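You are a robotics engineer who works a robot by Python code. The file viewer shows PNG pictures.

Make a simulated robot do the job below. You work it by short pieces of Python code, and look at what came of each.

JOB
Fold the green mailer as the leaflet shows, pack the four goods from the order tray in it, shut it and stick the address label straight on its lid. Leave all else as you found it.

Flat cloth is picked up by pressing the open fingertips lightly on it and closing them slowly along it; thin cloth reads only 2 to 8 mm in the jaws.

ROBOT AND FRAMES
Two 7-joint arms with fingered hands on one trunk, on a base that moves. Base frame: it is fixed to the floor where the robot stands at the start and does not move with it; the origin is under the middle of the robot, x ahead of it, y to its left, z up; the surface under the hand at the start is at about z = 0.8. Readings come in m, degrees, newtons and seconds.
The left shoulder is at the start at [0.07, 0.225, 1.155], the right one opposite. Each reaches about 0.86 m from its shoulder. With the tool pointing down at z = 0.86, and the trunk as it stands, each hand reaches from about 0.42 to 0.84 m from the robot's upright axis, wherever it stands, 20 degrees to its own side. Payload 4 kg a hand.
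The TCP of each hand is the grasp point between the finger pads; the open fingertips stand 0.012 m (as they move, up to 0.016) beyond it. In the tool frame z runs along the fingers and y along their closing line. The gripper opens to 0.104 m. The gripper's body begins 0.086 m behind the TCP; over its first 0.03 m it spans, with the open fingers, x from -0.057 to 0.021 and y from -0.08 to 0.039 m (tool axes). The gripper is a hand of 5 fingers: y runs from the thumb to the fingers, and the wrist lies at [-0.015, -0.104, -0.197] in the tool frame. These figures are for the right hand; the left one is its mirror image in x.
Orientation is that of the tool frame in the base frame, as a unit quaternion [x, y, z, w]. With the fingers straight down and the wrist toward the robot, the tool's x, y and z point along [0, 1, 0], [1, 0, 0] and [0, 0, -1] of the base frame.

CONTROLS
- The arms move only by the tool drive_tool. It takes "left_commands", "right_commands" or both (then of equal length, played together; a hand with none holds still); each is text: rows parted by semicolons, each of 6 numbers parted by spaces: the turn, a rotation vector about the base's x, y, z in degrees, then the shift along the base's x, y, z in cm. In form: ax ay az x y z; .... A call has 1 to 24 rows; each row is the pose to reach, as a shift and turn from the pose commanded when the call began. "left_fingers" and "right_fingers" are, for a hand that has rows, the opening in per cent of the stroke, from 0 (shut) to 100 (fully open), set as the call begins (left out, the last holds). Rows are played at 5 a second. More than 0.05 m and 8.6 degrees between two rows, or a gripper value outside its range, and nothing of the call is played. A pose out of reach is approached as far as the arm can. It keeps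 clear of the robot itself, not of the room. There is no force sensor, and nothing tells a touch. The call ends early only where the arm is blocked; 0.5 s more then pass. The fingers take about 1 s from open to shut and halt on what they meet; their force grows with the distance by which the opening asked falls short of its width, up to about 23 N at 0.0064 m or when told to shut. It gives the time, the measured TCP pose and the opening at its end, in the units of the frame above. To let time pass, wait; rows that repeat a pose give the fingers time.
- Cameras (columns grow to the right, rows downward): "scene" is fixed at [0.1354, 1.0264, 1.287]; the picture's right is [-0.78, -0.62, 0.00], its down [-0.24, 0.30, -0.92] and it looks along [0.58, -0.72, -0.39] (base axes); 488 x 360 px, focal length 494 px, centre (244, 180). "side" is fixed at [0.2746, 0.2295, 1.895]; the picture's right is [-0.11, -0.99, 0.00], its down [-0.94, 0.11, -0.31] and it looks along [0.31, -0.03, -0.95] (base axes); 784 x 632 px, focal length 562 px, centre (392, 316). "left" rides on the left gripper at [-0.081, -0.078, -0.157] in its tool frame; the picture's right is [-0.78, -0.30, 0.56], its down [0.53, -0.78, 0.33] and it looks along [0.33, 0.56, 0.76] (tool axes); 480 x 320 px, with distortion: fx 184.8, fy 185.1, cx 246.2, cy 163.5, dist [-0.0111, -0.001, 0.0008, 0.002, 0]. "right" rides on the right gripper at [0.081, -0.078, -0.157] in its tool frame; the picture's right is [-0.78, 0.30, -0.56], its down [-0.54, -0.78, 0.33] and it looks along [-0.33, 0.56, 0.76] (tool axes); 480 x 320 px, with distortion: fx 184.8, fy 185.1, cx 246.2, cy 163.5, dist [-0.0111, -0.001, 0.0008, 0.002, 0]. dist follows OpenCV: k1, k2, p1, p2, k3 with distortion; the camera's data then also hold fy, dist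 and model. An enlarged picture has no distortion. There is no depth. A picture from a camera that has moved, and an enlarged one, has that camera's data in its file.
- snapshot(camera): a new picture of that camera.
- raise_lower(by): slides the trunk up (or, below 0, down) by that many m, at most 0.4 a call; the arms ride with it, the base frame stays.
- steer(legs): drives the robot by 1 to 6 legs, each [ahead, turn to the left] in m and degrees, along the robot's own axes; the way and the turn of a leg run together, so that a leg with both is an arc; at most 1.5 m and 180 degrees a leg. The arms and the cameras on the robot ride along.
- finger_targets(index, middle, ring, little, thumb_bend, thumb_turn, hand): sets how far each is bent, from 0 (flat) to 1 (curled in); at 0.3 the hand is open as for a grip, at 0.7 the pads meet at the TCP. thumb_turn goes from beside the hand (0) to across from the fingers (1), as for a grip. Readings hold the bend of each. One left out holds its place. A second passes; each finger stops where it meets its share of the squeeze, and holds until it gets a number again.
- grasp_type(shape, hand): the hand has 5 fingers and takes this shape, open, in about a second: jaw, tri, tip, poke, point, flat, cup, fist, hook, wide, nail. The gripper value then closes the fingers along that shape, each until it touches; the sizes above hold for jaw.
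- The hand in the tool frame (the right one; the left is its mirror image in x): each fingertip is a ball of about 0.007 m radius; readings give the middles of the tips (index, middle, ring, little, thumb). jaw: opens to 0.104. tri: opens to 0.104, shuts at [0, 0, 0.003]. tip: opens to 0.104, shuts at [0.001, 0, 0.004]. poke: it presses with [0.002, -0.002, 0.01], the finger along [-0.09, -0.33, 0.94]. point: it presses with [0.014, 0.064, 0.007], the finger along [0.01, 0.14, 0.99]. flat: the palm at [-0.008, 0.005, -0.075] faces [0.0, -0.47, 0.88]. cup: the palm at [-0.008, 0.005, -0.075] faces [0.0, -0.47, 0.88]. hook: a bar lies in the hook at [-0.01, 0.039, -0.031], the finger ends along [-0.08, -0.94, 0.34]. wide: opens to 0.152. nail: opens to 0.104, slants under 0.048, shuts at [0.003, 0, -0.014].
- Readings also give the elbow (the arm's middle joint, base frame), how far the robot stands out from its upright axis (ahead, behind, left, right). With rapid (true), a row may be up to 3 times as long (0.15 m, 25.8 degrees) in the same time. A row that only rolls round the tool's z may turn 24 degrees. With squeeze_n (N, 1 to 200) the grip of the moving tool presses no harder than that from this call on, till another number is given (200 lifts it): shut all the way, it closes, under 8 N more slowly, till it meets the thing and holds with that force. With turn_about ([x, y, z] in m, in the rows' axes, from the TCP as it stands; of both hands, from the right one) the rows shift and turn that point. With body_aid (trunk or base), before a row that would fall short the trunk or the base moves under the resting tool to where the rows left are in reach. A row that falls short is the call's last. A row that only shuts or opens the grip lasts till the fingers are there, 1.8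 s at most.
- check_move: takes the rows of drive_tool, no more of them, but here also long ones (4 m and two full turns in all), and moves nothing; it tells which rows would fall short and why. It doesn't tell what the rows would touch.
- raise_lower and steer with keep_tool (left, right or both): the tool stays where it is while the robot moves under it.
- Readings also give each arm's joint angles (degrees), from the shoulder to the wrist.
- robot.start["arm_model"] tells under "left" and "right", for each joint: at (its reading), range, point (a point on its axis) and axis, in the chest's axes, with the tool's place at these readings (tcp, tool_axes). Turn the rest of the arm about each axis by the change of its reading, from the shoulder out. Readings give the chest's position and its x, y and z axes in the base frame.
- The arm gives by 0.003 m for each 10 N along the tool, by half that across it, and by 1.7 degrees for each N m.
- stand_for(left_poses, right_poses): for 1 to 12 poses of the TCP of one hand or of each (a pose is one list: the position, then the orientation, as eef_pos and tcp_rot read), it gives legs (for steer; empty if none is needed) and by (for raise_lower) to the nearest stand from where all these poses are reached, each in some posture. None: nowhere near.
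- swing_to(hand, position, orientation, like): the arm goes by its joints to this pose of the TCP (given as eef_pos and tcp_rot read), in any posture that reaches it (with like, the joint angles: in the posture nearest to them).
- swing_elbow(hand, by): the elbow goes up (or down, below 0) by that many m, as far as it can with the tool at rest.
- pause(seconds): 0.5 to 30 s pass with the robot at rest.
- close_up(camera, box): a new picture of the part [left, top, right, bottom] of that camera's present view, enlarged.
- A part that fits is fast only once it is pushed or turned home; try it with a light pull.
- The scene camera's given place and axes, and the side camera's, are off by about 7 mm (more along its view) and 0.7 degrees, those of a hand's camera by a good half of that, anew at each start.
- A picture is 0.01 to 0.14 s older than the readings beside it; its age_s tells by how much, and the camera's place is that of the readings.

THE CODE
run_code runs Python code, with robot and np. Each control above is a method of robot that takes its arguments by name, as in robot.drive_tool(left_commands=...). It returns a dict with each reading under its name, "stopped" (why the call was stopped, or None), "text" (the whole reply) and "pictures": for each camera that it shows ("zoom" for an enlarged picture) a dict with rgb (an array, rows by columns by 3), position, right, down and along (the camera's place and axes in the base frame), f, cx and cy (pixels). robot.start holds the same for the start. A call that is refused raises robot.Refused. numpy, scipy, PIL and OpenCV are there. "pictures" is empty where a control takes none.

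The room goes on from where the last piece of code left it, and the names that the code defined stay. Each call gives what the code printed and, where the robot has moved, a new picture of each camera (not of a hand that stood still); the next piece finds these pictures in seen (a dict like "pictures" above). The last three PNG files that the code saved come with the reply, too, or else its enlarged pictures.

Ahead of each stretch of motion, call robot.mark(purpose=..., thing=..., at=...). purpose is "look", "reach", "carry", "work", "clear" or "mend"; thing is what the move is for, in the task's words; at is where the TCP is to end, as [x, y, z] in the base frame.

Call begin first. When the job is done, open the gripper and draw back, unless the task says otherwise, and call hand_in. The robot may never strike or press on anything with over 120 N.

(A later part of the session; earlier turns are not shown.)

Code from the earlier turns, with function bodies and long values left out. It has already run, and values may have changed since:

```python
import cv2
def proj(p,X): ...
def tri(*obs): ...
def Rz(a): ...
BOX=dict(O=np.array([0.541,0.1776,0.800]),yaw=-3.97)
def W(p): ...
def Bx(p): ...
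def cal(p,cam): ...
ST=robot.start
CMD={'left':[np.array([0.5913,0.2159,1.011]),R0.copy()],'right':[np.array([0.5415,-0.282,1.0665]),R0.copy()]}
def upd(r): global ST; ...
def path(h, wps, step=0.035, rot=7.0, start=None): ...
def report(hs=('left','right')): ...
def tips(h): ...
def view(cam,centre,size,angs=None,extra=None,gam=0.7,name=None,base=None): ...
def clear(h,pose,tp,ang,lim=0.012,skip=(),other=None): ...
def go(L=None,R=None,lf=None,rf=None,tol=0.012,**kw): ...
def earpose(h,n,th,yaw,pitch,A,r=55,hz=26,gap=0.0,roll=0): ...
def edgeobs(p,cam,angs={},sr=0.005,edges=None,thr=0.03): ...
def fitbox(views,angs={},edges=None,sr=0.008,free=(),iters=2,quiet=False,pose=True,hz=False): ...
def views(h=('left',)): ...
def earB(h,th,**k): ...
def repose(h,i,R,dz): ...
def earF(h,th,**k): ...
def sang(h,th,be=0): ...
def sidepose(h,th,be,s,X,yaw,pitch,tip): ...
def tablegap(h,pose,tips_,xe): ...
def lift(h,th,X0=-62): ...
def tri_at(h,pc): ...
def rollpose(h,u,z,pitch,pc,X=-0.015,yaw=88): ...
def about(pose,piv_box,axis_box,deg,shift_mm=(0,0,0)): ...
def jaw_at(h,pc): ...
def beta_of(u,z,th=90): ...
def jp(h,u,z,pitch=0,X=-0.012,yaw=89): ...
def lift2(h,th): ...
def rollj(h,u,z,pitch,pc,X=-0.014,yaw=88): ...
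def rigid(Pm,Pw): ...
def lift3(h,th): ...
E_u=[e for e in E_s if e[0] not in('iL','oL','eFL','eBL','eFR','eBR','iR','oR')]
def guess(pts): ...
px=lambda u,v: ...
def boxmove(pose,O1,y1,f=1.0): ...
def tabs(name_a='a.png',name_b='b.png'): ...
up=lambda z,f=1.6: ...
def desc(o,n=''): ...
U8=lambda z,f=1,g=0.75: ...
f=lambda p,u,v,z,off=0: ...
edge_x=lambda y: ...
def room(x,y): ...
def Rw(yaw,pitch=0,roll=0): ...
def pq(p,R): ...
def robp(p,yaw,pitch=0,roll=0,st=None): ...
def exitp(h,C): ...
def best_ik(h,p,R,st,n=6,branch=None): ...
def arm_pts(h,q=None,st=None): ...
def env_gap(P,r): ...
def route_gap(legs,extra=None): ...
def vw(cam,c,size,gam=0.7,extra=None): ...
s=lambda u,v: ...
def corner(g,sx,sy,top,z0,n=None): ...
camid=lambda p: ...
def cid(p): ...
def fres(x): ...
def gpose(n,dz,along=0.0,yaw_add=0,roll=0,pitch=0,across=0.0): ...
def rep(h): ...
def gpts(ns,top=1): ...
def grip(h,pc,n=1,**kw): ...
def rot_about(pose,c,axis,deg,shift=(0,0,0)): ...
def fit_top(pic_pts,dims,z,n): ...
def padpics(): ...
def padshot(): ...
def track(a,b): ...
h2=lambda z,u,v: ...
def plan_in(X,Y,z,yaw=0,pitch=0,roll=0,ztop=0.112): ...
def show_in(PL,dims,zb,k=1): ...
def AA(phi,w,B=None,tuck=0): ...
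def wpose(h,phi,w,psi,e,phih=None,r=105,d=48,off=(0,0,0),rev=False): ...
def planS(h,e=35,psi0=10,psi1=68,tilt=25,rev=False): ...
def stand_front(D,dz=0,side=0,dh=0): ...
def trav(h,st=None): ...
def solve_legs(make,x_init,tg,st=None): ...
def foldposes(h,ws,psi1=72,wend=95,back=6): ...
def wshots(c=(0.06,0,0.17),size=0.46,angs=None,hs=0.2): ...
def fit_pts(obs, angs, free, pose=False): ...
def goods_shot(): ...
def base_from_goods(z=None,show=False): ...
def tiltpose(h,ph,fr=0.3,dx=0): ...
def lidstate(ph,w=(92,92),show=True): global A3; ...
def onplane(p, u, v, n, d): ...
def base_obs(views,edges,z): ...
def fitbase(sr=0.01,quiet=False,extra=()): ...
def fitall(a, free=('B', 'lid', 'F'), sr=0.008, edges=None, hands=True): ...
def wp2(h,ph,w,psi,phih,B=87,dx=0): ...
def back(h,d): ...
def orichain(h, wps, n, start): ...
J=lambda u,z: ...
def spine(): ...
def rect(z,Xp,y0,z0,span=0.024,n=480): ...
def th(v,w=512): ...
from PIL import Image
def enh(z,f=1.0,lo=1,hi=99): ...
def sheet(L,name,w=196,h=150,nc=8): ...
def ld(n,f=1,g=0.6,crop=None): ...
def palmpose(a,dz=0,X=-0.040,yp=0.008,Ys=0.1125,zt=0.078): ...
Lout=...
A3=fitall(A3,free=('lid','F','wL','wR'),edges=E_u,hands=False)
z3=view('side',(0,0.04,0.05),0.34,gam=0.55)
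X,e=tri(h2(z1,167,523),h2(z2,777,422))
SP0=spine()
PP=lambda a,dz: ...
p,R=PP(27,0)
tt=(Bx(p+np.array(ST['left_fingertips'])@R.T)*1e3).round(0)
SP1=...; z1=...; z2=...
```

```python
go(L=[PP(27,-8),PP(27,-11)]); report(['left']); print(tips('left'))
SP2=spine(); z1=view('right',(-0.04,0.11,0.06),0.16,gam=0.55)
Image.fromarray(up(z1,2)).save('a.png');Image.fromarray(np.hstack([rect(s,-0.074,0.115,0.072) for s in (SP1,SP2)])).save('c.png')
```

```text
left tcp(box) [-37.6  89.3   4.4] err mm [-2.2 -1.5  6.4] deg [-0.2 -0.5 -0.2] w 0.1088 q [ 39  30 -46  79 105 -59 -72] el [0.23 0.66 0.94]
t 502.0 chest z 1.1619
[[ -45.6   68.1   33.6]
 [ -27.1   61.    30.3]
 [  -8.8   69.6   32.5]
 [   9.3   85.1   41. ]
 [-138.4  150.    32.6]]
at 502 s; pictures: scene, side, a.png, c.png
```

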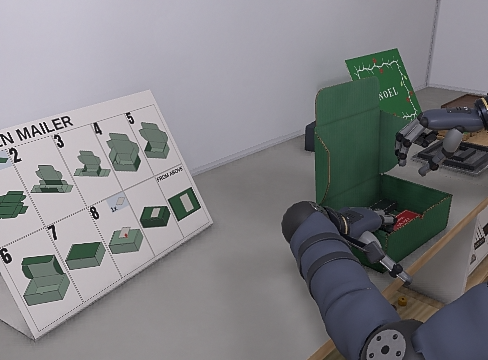

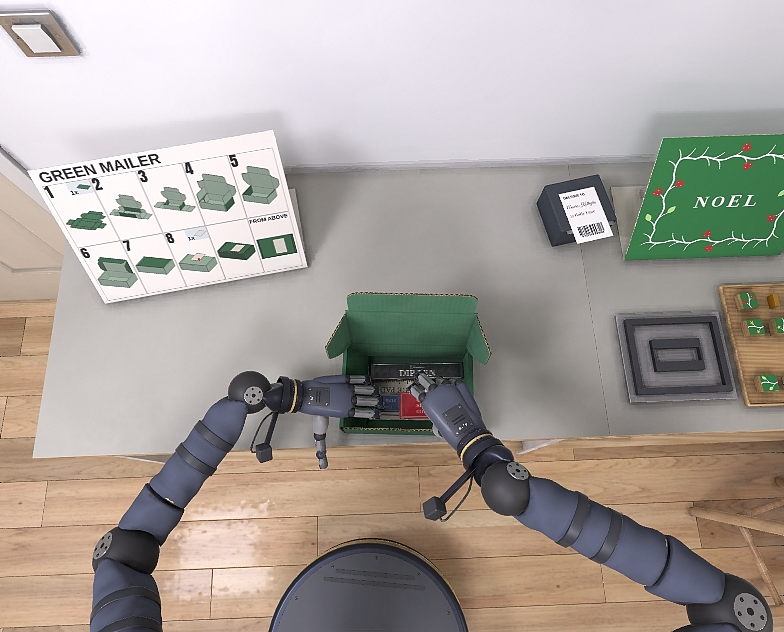

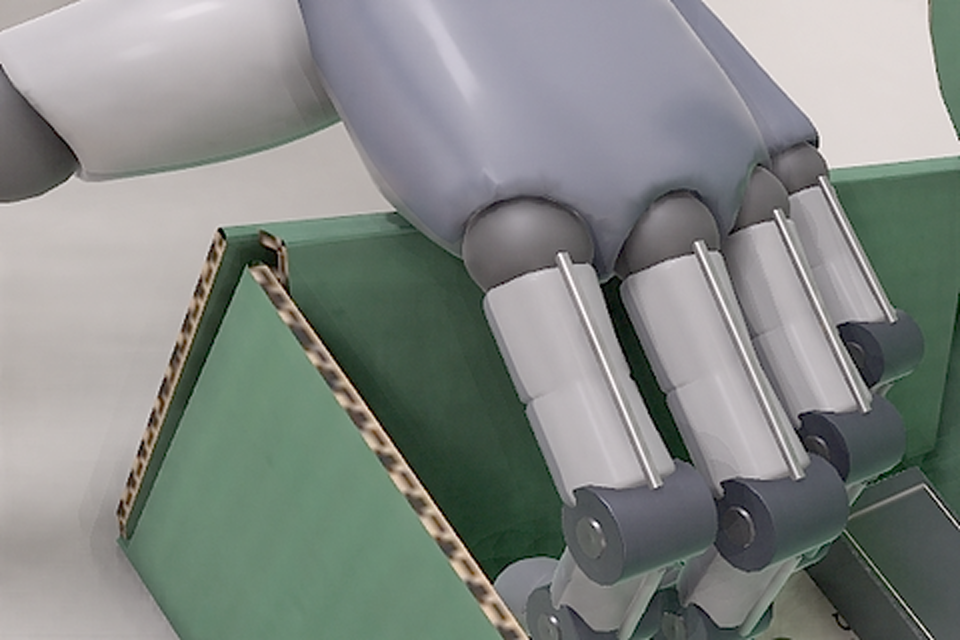

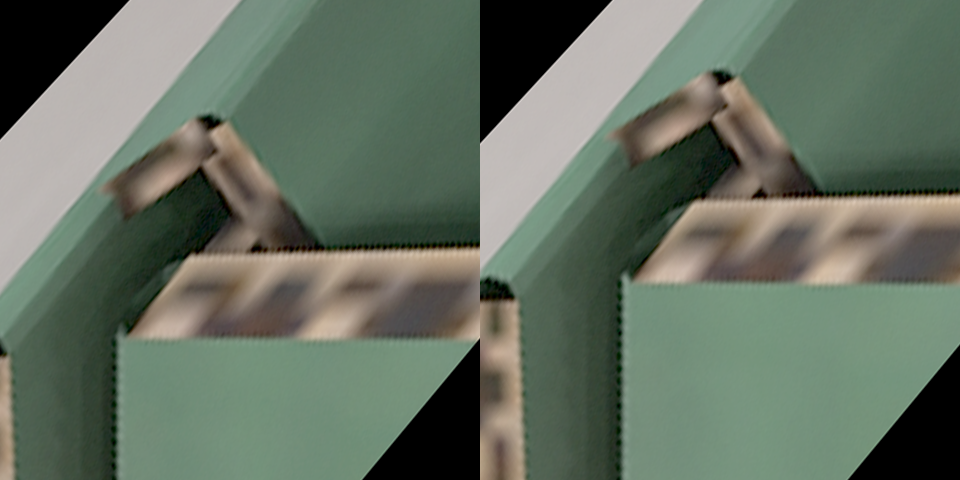

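```python
go(L=[PP(26,-13.5),PP(25,-16)],tol=0.03); report(['left'])
upd(robot.finger_targets(index=0.95,middle=0.95,ring=0.95,little=0.9,hand='left')); report(['left']); print(tips('left'),ST['left_bend'])
SP3=spine(); z1=view('right',(-0.02,0.11,0.05),0.20,gam=0.5); z3=view('side',(0.04,0.10,0.02),0.11,gam=0.45)
Image.fromarray(up(z1,2)).save('a.png');Image.fromarray(up(z3,1.2)).save('b.png');Image.fromarray(np.hstack([rect(s,-0.074,0.115,0.072) for s in (SP2,SP3)])).save('c.png')
```

```text
left tcp(box) [-35.7  91.1   4.5] err mm [-0.4 -2.4 12.3] deg [-0.3 -0.8  0.2] w 0.1088 q [ 40  30 -48  79 103 -59 -71] el [0.24 0.65 0.95]
t 502.7 chest z 1.162
left tcp(box) [-36.9  90.3   4.2] err mm [-1.7 -3.  12. ] deg [-1.1 -0.5 -0.2] w 0.0932 q [ 40  30 -47  79 104 -59 -71] el [0.24 0.65 0.95]
t 503.9 chest z 1.1619
[[ -44.3   94.    32.1]
 [ -26.    62.3   29.3]
 [ -10.1   96.8   31.9]
 [   8.7  102.    39.4]
 [-137.8  150.5   33.2]] [0.79, 0.54, 0.78, 0.78, 0.35, 0.18]
at 504 s; pictures: scene, left, side, a.png, b.png, c.png
```

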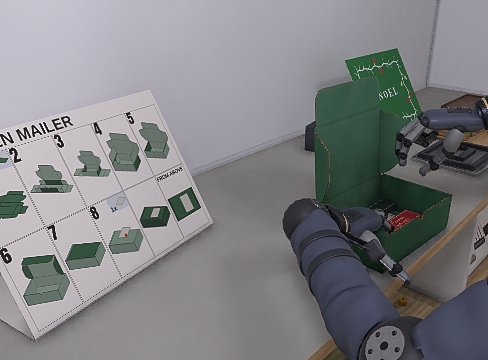

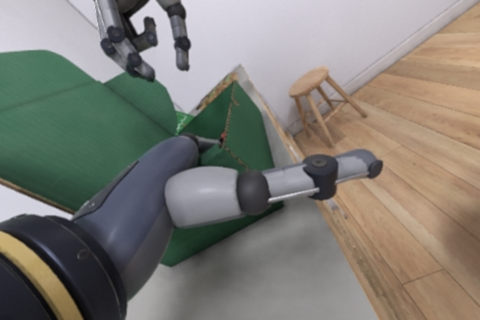

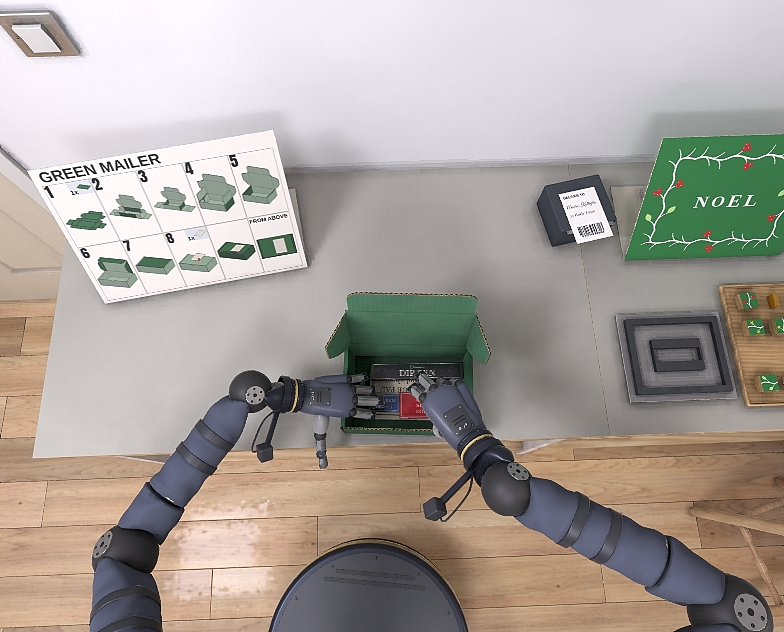

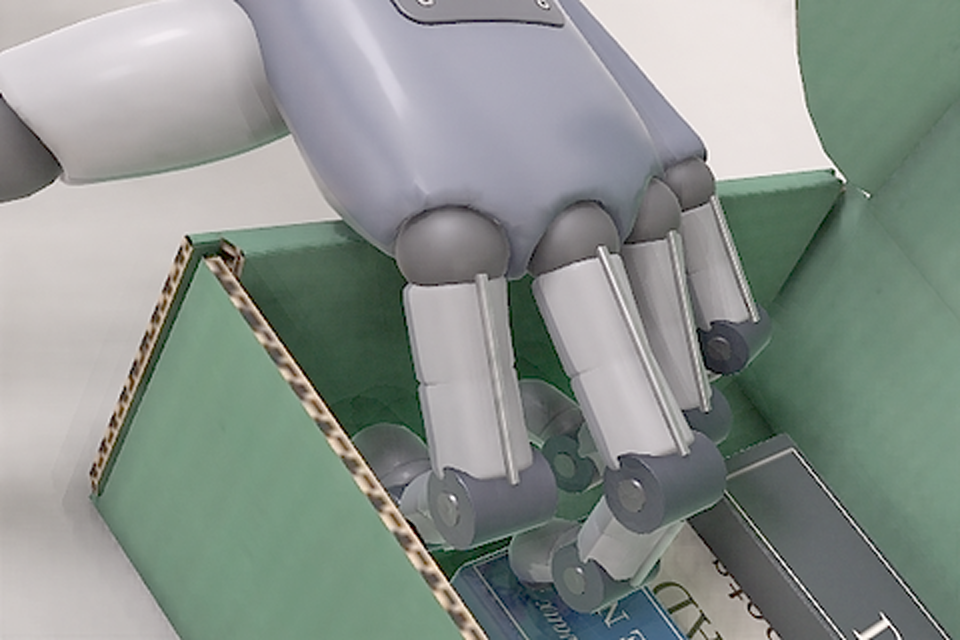

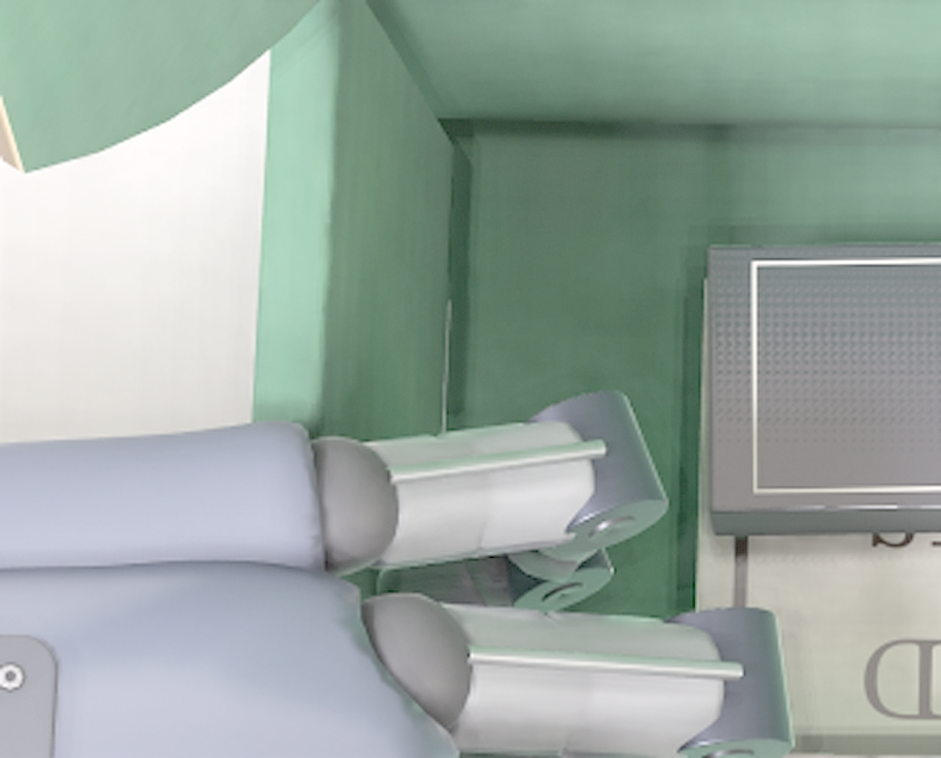

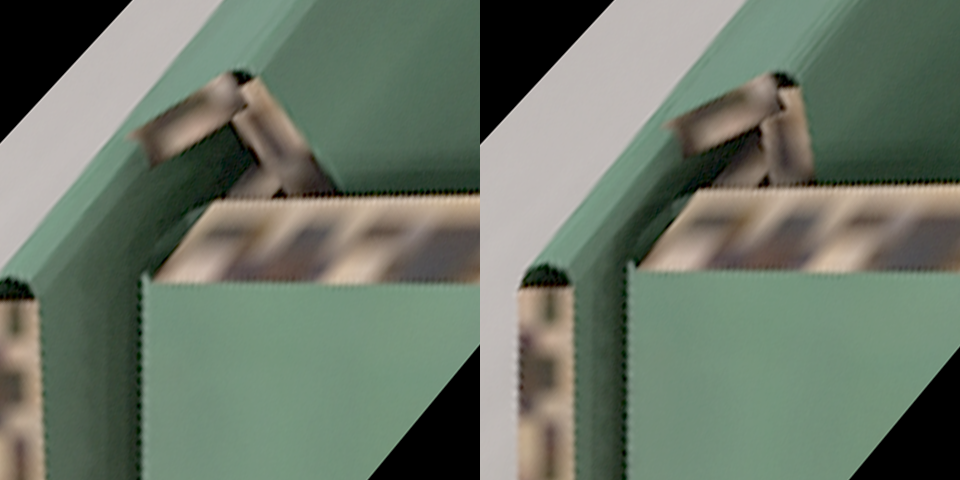

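```python
upd(robot.finger_targets(index=1.0,middle=0.1,ring=1.0,little=0.95,hand='left')); report(['left']); print(tips('left'),ST['left_bend'])
SP4=spine(); z1=view('right',(-0.02,0.11,0.05),0.20,gam=0.5); z3=view('side',(0.04,0.10,0.02),0.11,gam=0.45)
Image.fromarray(up(z1,2)).save('a.png');Image.fromarray(up(z3,1.2)).save('b.png');Image.fromarray(np.hstack([rect(s,-0.074,0.115,0.072) for s in (SP3,SP4)])).save('c.png')
```

```text
left tcp(box) [-35.3  90.2   1.3] err mm [-0.1 -3.3  9.1] deg [-0.4 -0.9  0.1] w 0.0875 q [ 40  30 -47  79 104 -58 -71] el [0.24 0.66 0.94]
t 505.0 chest z 1.1607
[[ -42.3  109.    36.5]
 [ -23.7   33.9   38.1]
 [ -10.1  108.6   32.6]
 [   7.6  107.7   34.4]
 [-136.6  149.5   30.7]] [0.88, 0.26, 0.84, 0.8, 0.35, 0.18]
at 505 s; pictures: scene, left, side, a.png, b.png, c.png
```

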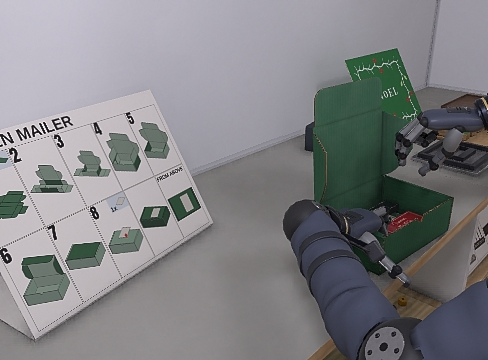

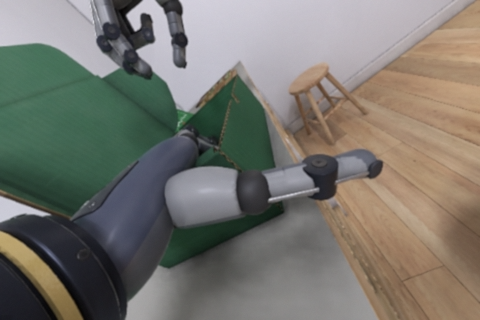

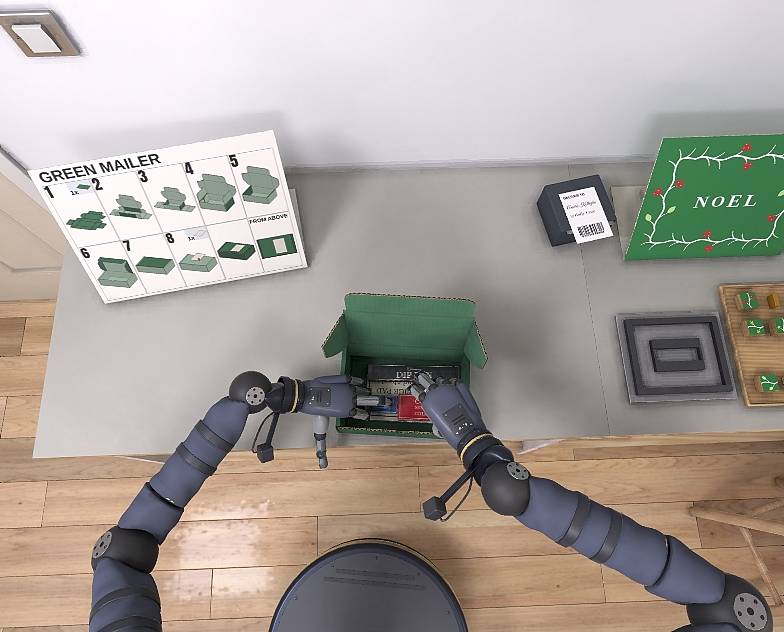

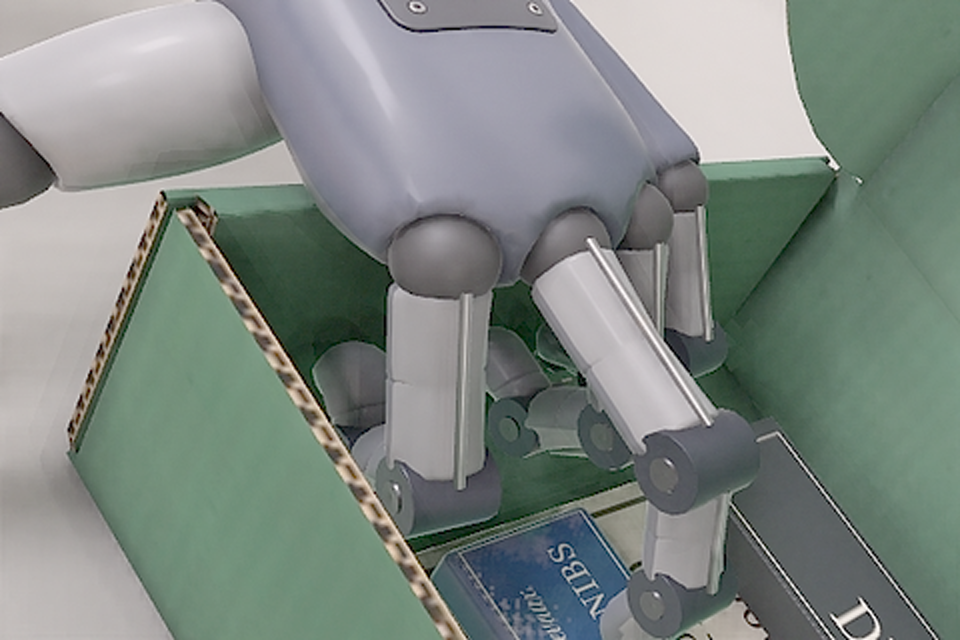

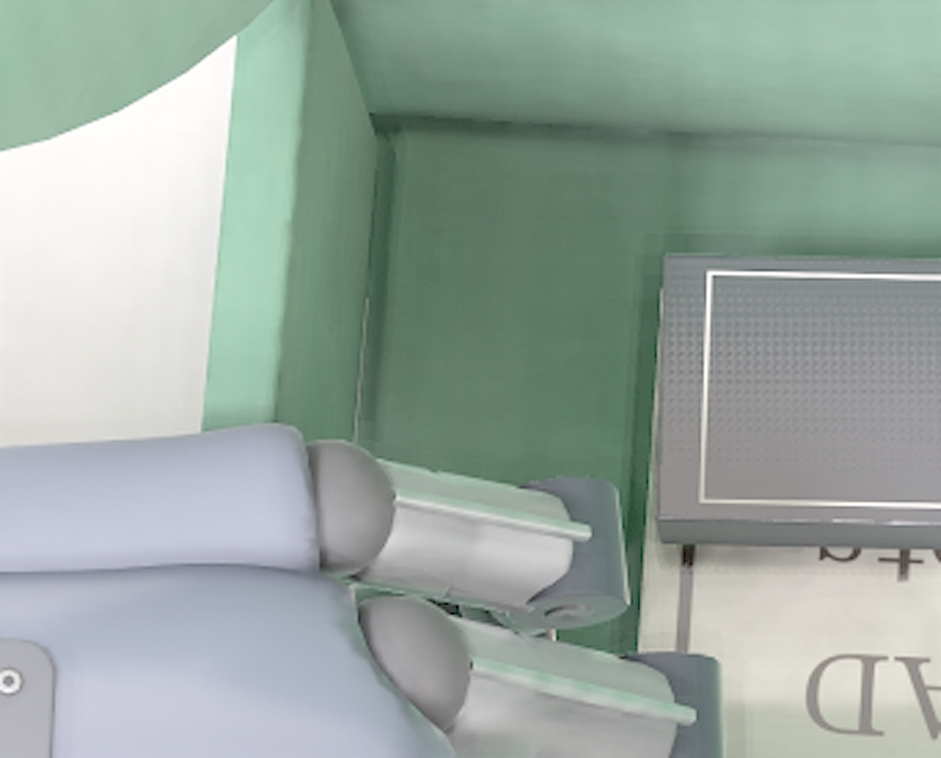

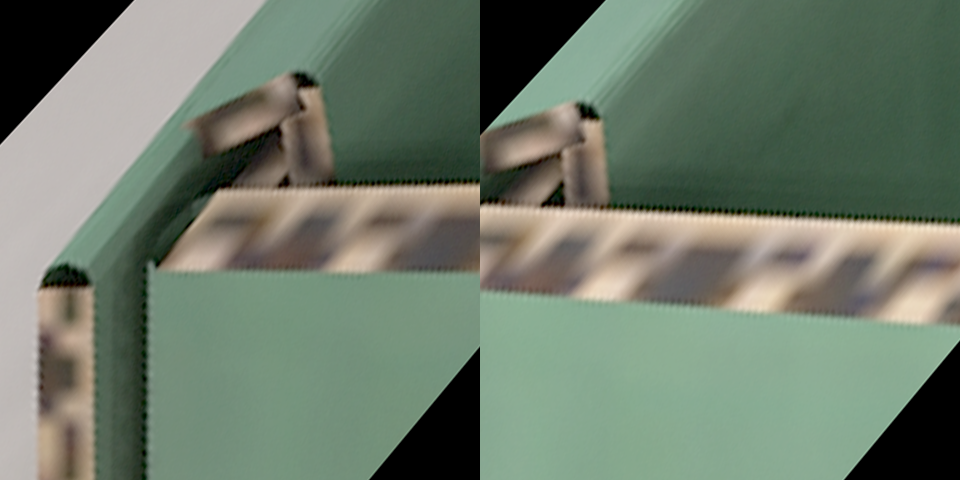

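```python
A3=fitall(A3,free=('lid','F','wL','wR'),edges=E_u,hands=False)
SP4=spine(); z3=view('side',(0.045,0.108,0.002),0.085,gam=0.45); z2=view('left',(-0.06,0.118,0.072),0.08,gam=0.5)
print(tips('left'))
Image.fromarray(enh(z3,1.2,1,70)).save('b.png');Image.fromarray(up(z2,2)).save('a.png');Image.fromarray(rect(SP4,-0.074,0.115,0.072)).save('c.png')
```

```text
box [0.4603 0.1924 0.8005] -9.71 13 [30, 28, 27, 34, 33] med 0.25 {'lid': -2.5, 'F': 93.8, 'wL': 60.3, 'wR': 69.4} phi 95.5
[[ -42.3  100.5   36.5]
 [ -21.1   26.1   38.1]
 [ -10.1  101.3   32.6]
 [   7.6  100.9   34.4]
 [-137.9  137.7   30.7]]
at 505 s; pictures: b.png, a.png, c.png
```

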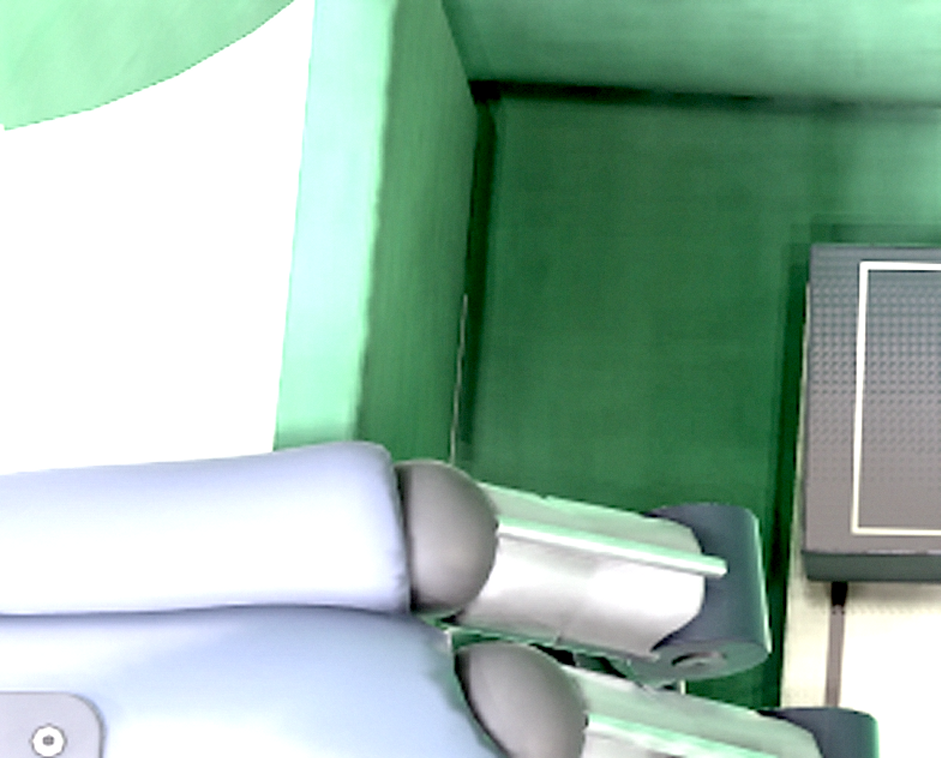

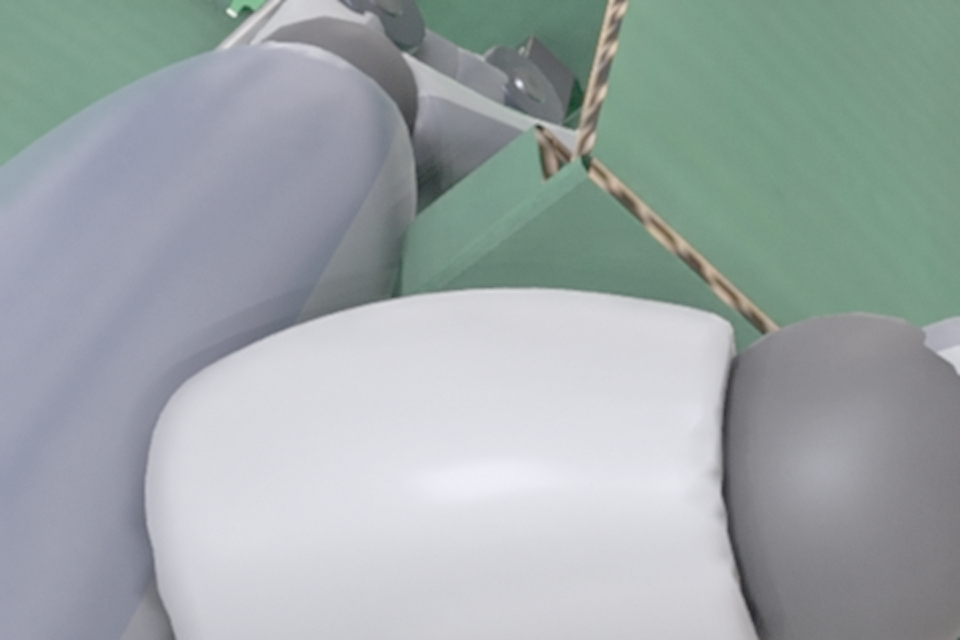

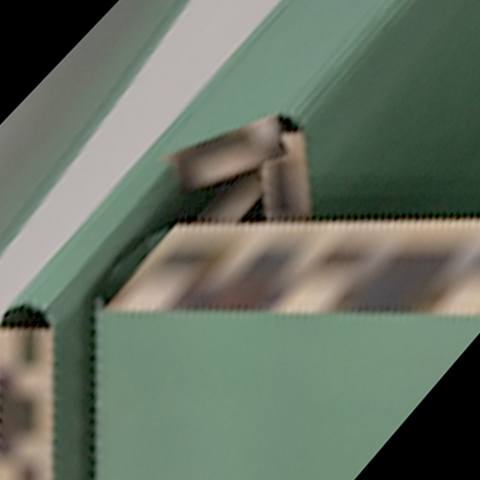

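```python
P0=[x.copy() for x in CMD['left']]
dn=lambda d,dy=0:(P0[0]+Rz(BOX['yaw'])@np.array([0,dy,-d])/1e3,P0[1])
go(L=[dn(3),dn(6),dn(9)],tol=0.035); report(['left']); print(tips('left'),ST['left_bend'])
SP5=spine(); z3=view('side',(0.045,0.108,0.002),0.085,gam=0.45)
Image.fromarray(enh(z3,1.2,1,70)).save('b.png');Image.fromarray(np.hstack([rect(s,-0.074,0.115,0.072) for s in (SP4,SP5)])).save('c.png')
```

```text
left tcp(box) [-35.5  82.3   1. ] err mm [-0.9 -2.9 17.8] deg [-0.5 -1.4  0.2] w 0.0865 q [ 40  30 -49  79 104 -57 -72] el [0.24 0.66 0.95]
t 506.1 chest z 1.1614
[[ -43.7  101.1   37.6]
 [ -22.5   21.4   40.3]
 [ -11.5  102.6   33. ]
 [   6.4  101.3   34.5]
 [-139.2  137.7   29.3]] [0.89, 0.22, 0.84, 0.8, 0.35, 0.18]
at 506 s; pictures: scene, side, b.png, c.png
```

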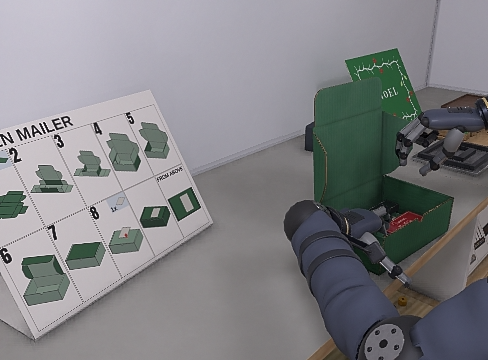

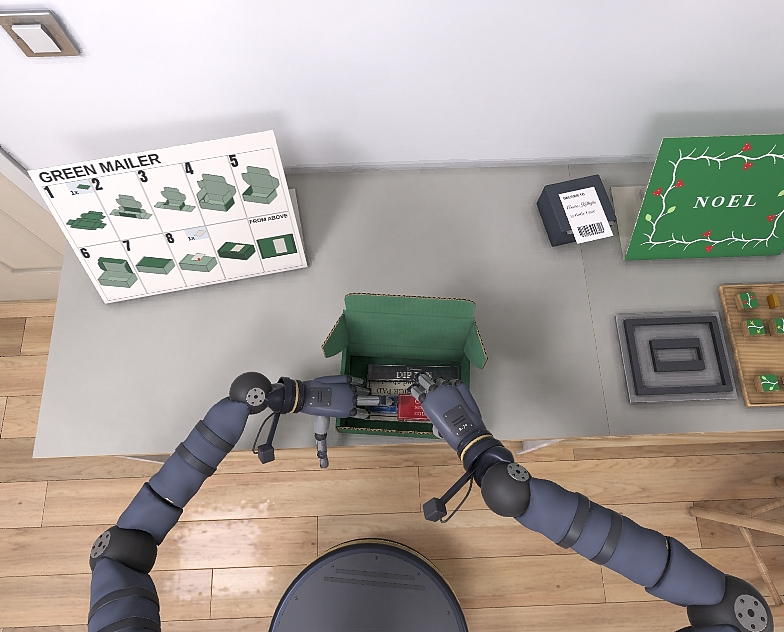

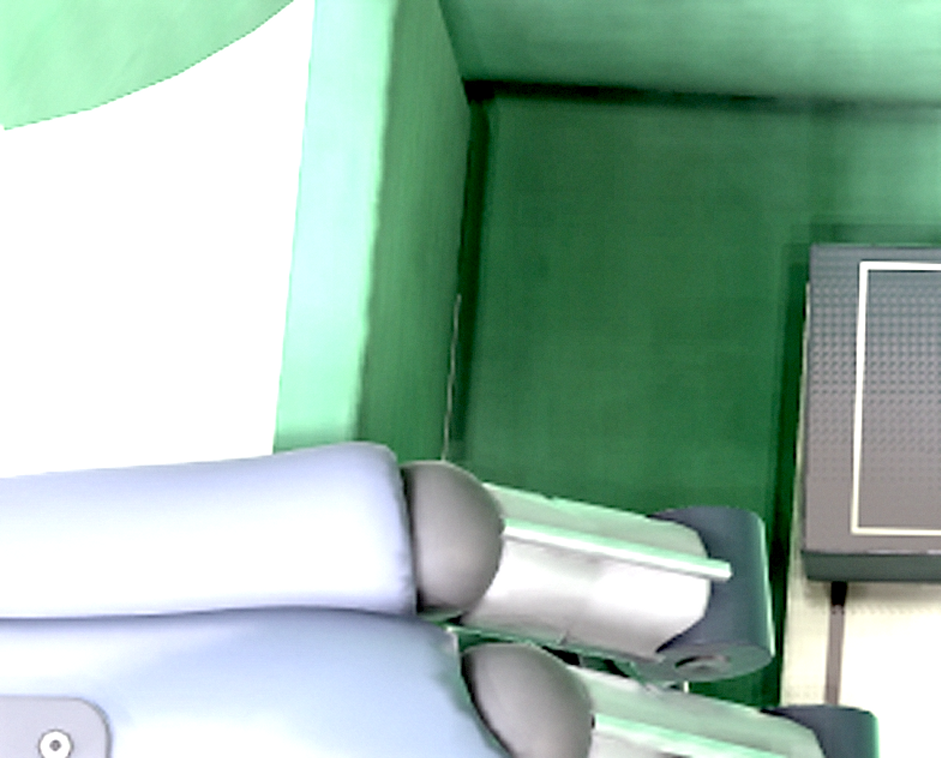

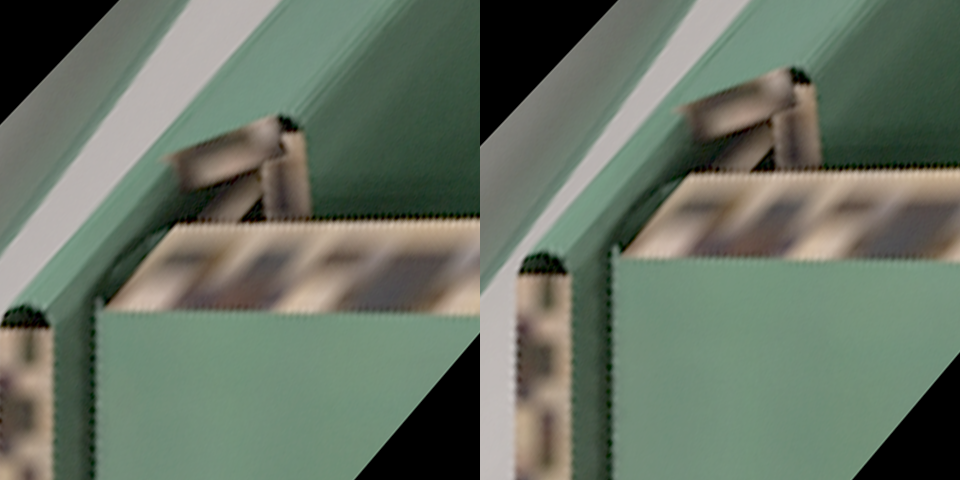

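```python
z3=view('side',(0.045,0.110,0.002),0.05,gam=0.45)
a=np.asarray(z3['raw']).astype(float); a=np.clip(a/np.percentile(a[250:400,380:520],98,axis=(0,1)).max()*1.0,0,1)**0.8*255
Image.fromarray(cv2.resize(a.astype(np.uint8),None,fx=1.2,fy=1.2)).save('a.png')
z2=view('left',(-0.04,0.116,0.075),0.06,gam=0.5); z5=view('scene',(-0.02,0.116,0.07),0.16,gam=0.5)
z6=view('right',(0.072,0.114,0.072),0.05,gam=0.5); z7=view('right',(-0.04,0.114,0.072),0.06,gam=0.5)
Image.fromarray(np.hstack([up(z2,1.6),up(z7,1.6)])).save('b.png');Image.fromarray(np.hstack([up(z5,1.6)[:512],up(z6,1.6)])).save('c.png')
```

```text
at 506 s; pictures: a.png, b.png, c.png
```

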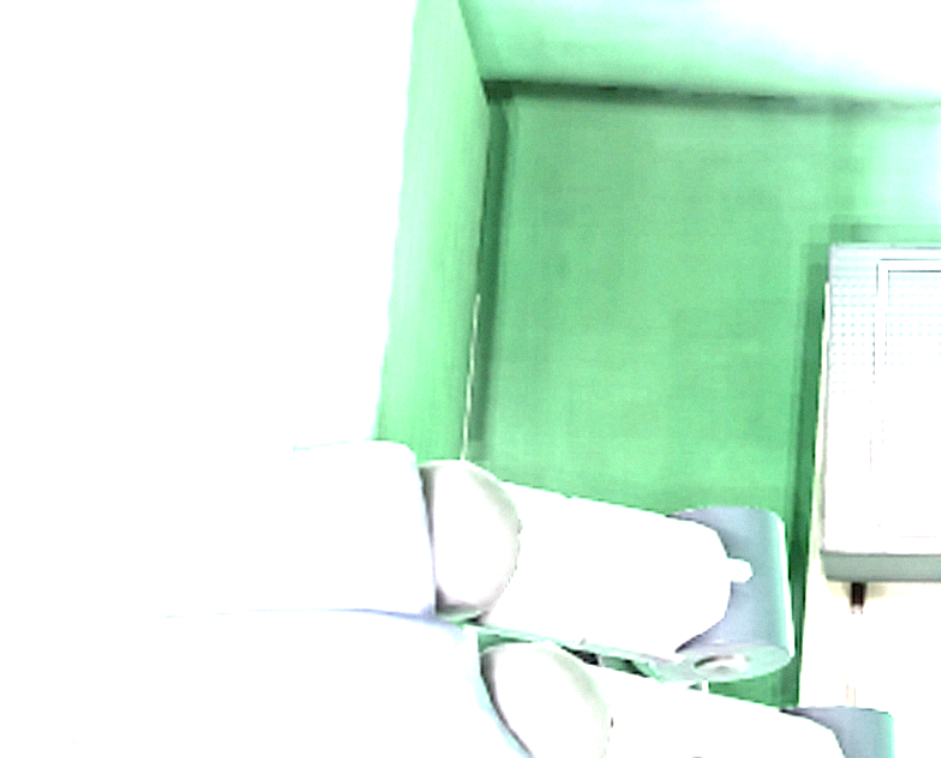

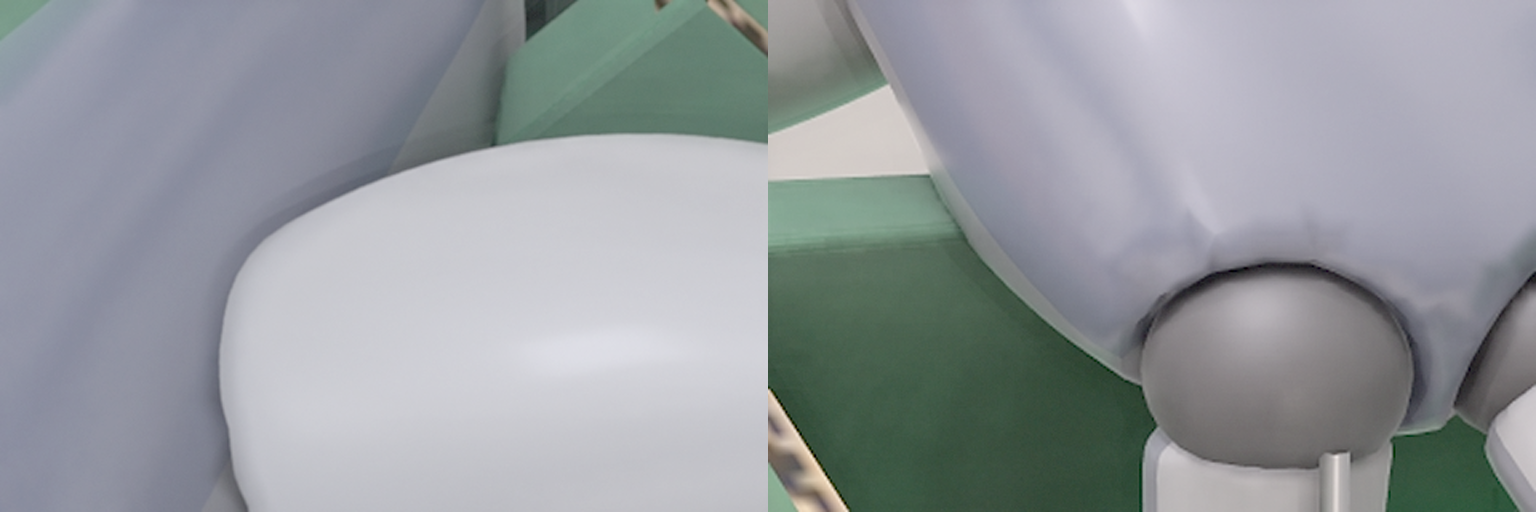

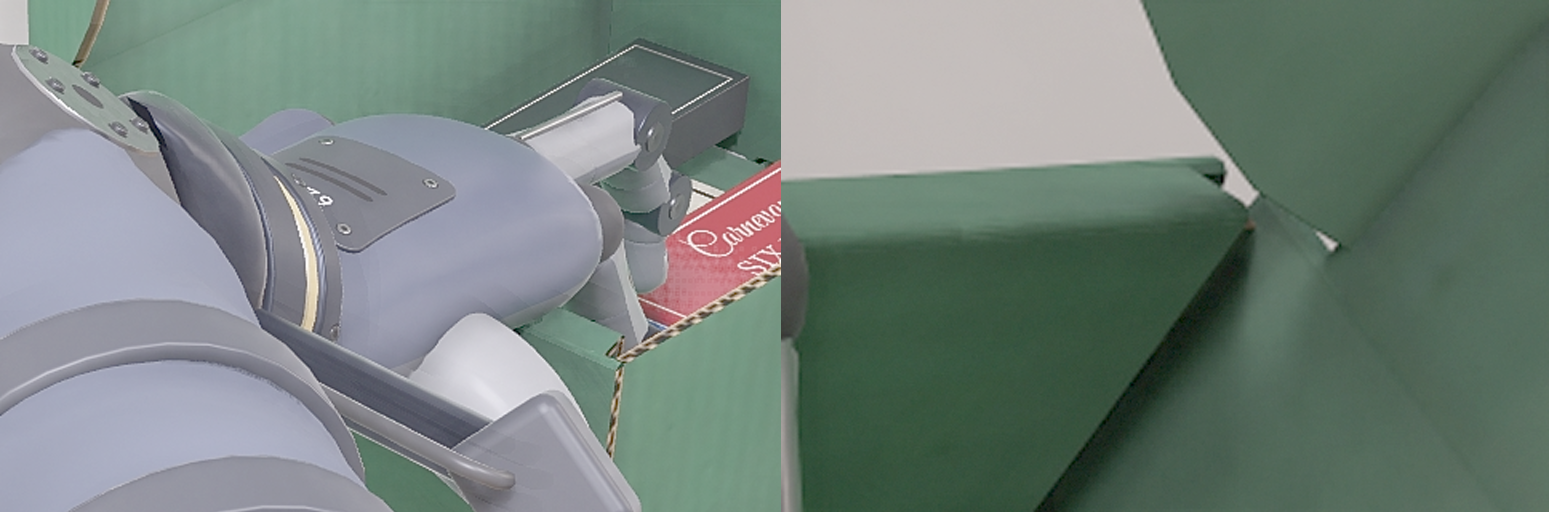

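```python
import json
def ldp(n,cam):
    j=json.load(open('pics/%03d_zoom.json'%n)); j['rgb']=np.asarray(Image.open('pics/%03d_zoom.png'%n).convert('RGB')); return j
print({k:v for k,v in ldp(1816,'side').items() if k!='rgb'})
def prof(z,X,zz,y0,y1,n=241,dx=0.004):
    ys=np.linspace(y0,y1,n);out=0
    for x in np.linspace(X-dx,X+dx,9):
        q=proj(z,W(np.c_[np.full(n,x),ys,np.full(n,zz)])).astype(np.float32)-0.5
        out=out+cv2.remap(np.asarray(z.get('raw',z['rgb'])).astype(np.float32),q[None,:,0],q[None,:,1],cv2.INTER_LINEAR)[0]
    return ys*1e3,out/9
def topview(z,zz,X0,X1,Y0,Y1,s=14):
    xs=np.linspace(X1,X0,int((X1-X0)*1e3*s/2));ys=np.linspace(Y1,Y0,int((Y1-Y0)*1e3*s));Yg,Xg=np.meshgrid(ys,xs)
    q=proj(z,W(np.c_[Xg.ravel(),Yg.ravel(),np.full(Xg.size,zz)])).reshape(*Xg.shape,2).astype(np.float32)-0.5
    a=cv2.remap(np.asarray(z.get('raw',z['rgb'])).astype(np.uint8),q[...,0],q[...,1],cv2.INTER_CUBIC)
    a=(np.clip(a/110.,0,1)**0.7*255).astype(np.uint8)
    for y in np.arange(np.ceil(Y0*200)*5,Y1*1e3,5):
        u=int((Y1*1e3-y)*s);cv2.line(a,(u,0),(u,10),(255,0,0),1);cv2.putText(a,'%d'%y,(u-12,22),0,0.4,(255,0,0))
    return a
zr_=view('side',(0.045,-0.108,0.002),0.085,gam=0.45)
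Image.fromarray(np.hstack([topview(z3,0.002,0.02,0.085,0.095,0.135),topview(zr_,0.002,0.02,0.085,-0.135,-0.095)])).save('a.png')
```

```text
{'position': [0.2746, 0.2295, 1.895], 'right': [-0.1109, -0.9938, 0.0], 'down': [-0.945, 0.1054, -0.3095], 'along': [0.3076, -0.0343, -0.9509], 'f': 2733.5, 'cx': 423.6, 'cy': -38.9, 'age_s': 0.092}
at 506 s; pictures: a.png
```

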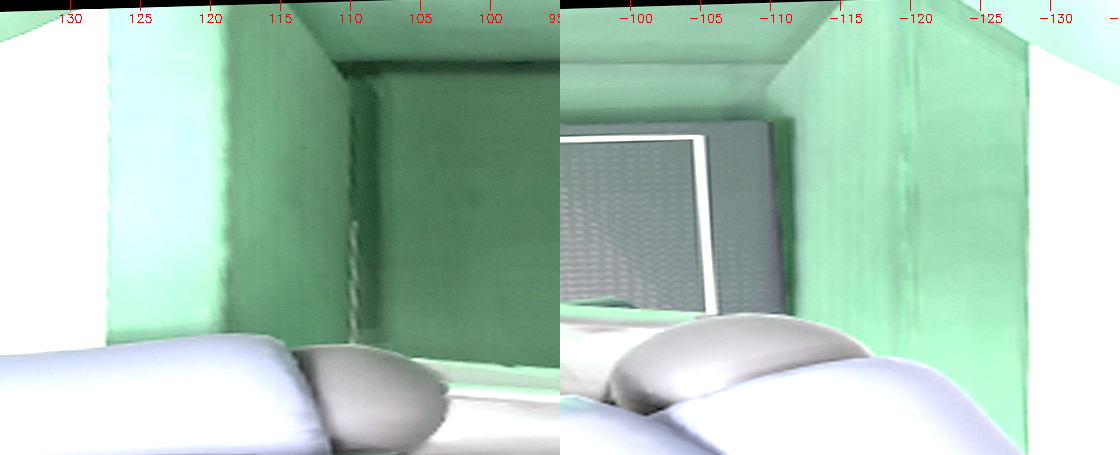

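```python
B0=dict(BOX)
p=cal(ldp(1816,'side'),'side'); BOX.update(O=np.array([0.4643,0.1963,0.8005]),yaw=-8.7); t1=topview(p,0.002,0.02,0.085,0.095,0.135); BOX.update(B0)
t0=topview(z3,0.002,0.02,0.085,0.095,0.135)
Image.fromarray(np.hstack([t0,t1])).save('a.png')
Image.fromarray(np.hstack([ld(1151,4,0.45,crop=(160,130,380,330)),ld(1153,4,0.6,crop=(400,150,620,350))])).save('b.png')
Image.fromarray(cv2.resize((np.clip(np.asarray(z3['raw'])[200:400,220:440]/110.,0,1)**0.7*255).astype(np.uint8),None,fx=4,fy=4,interpolation=cv2.INTER_CUBIC)).save('c.png')
```

```text
at 506 s; pictures: a.png, b.png, c.png
```

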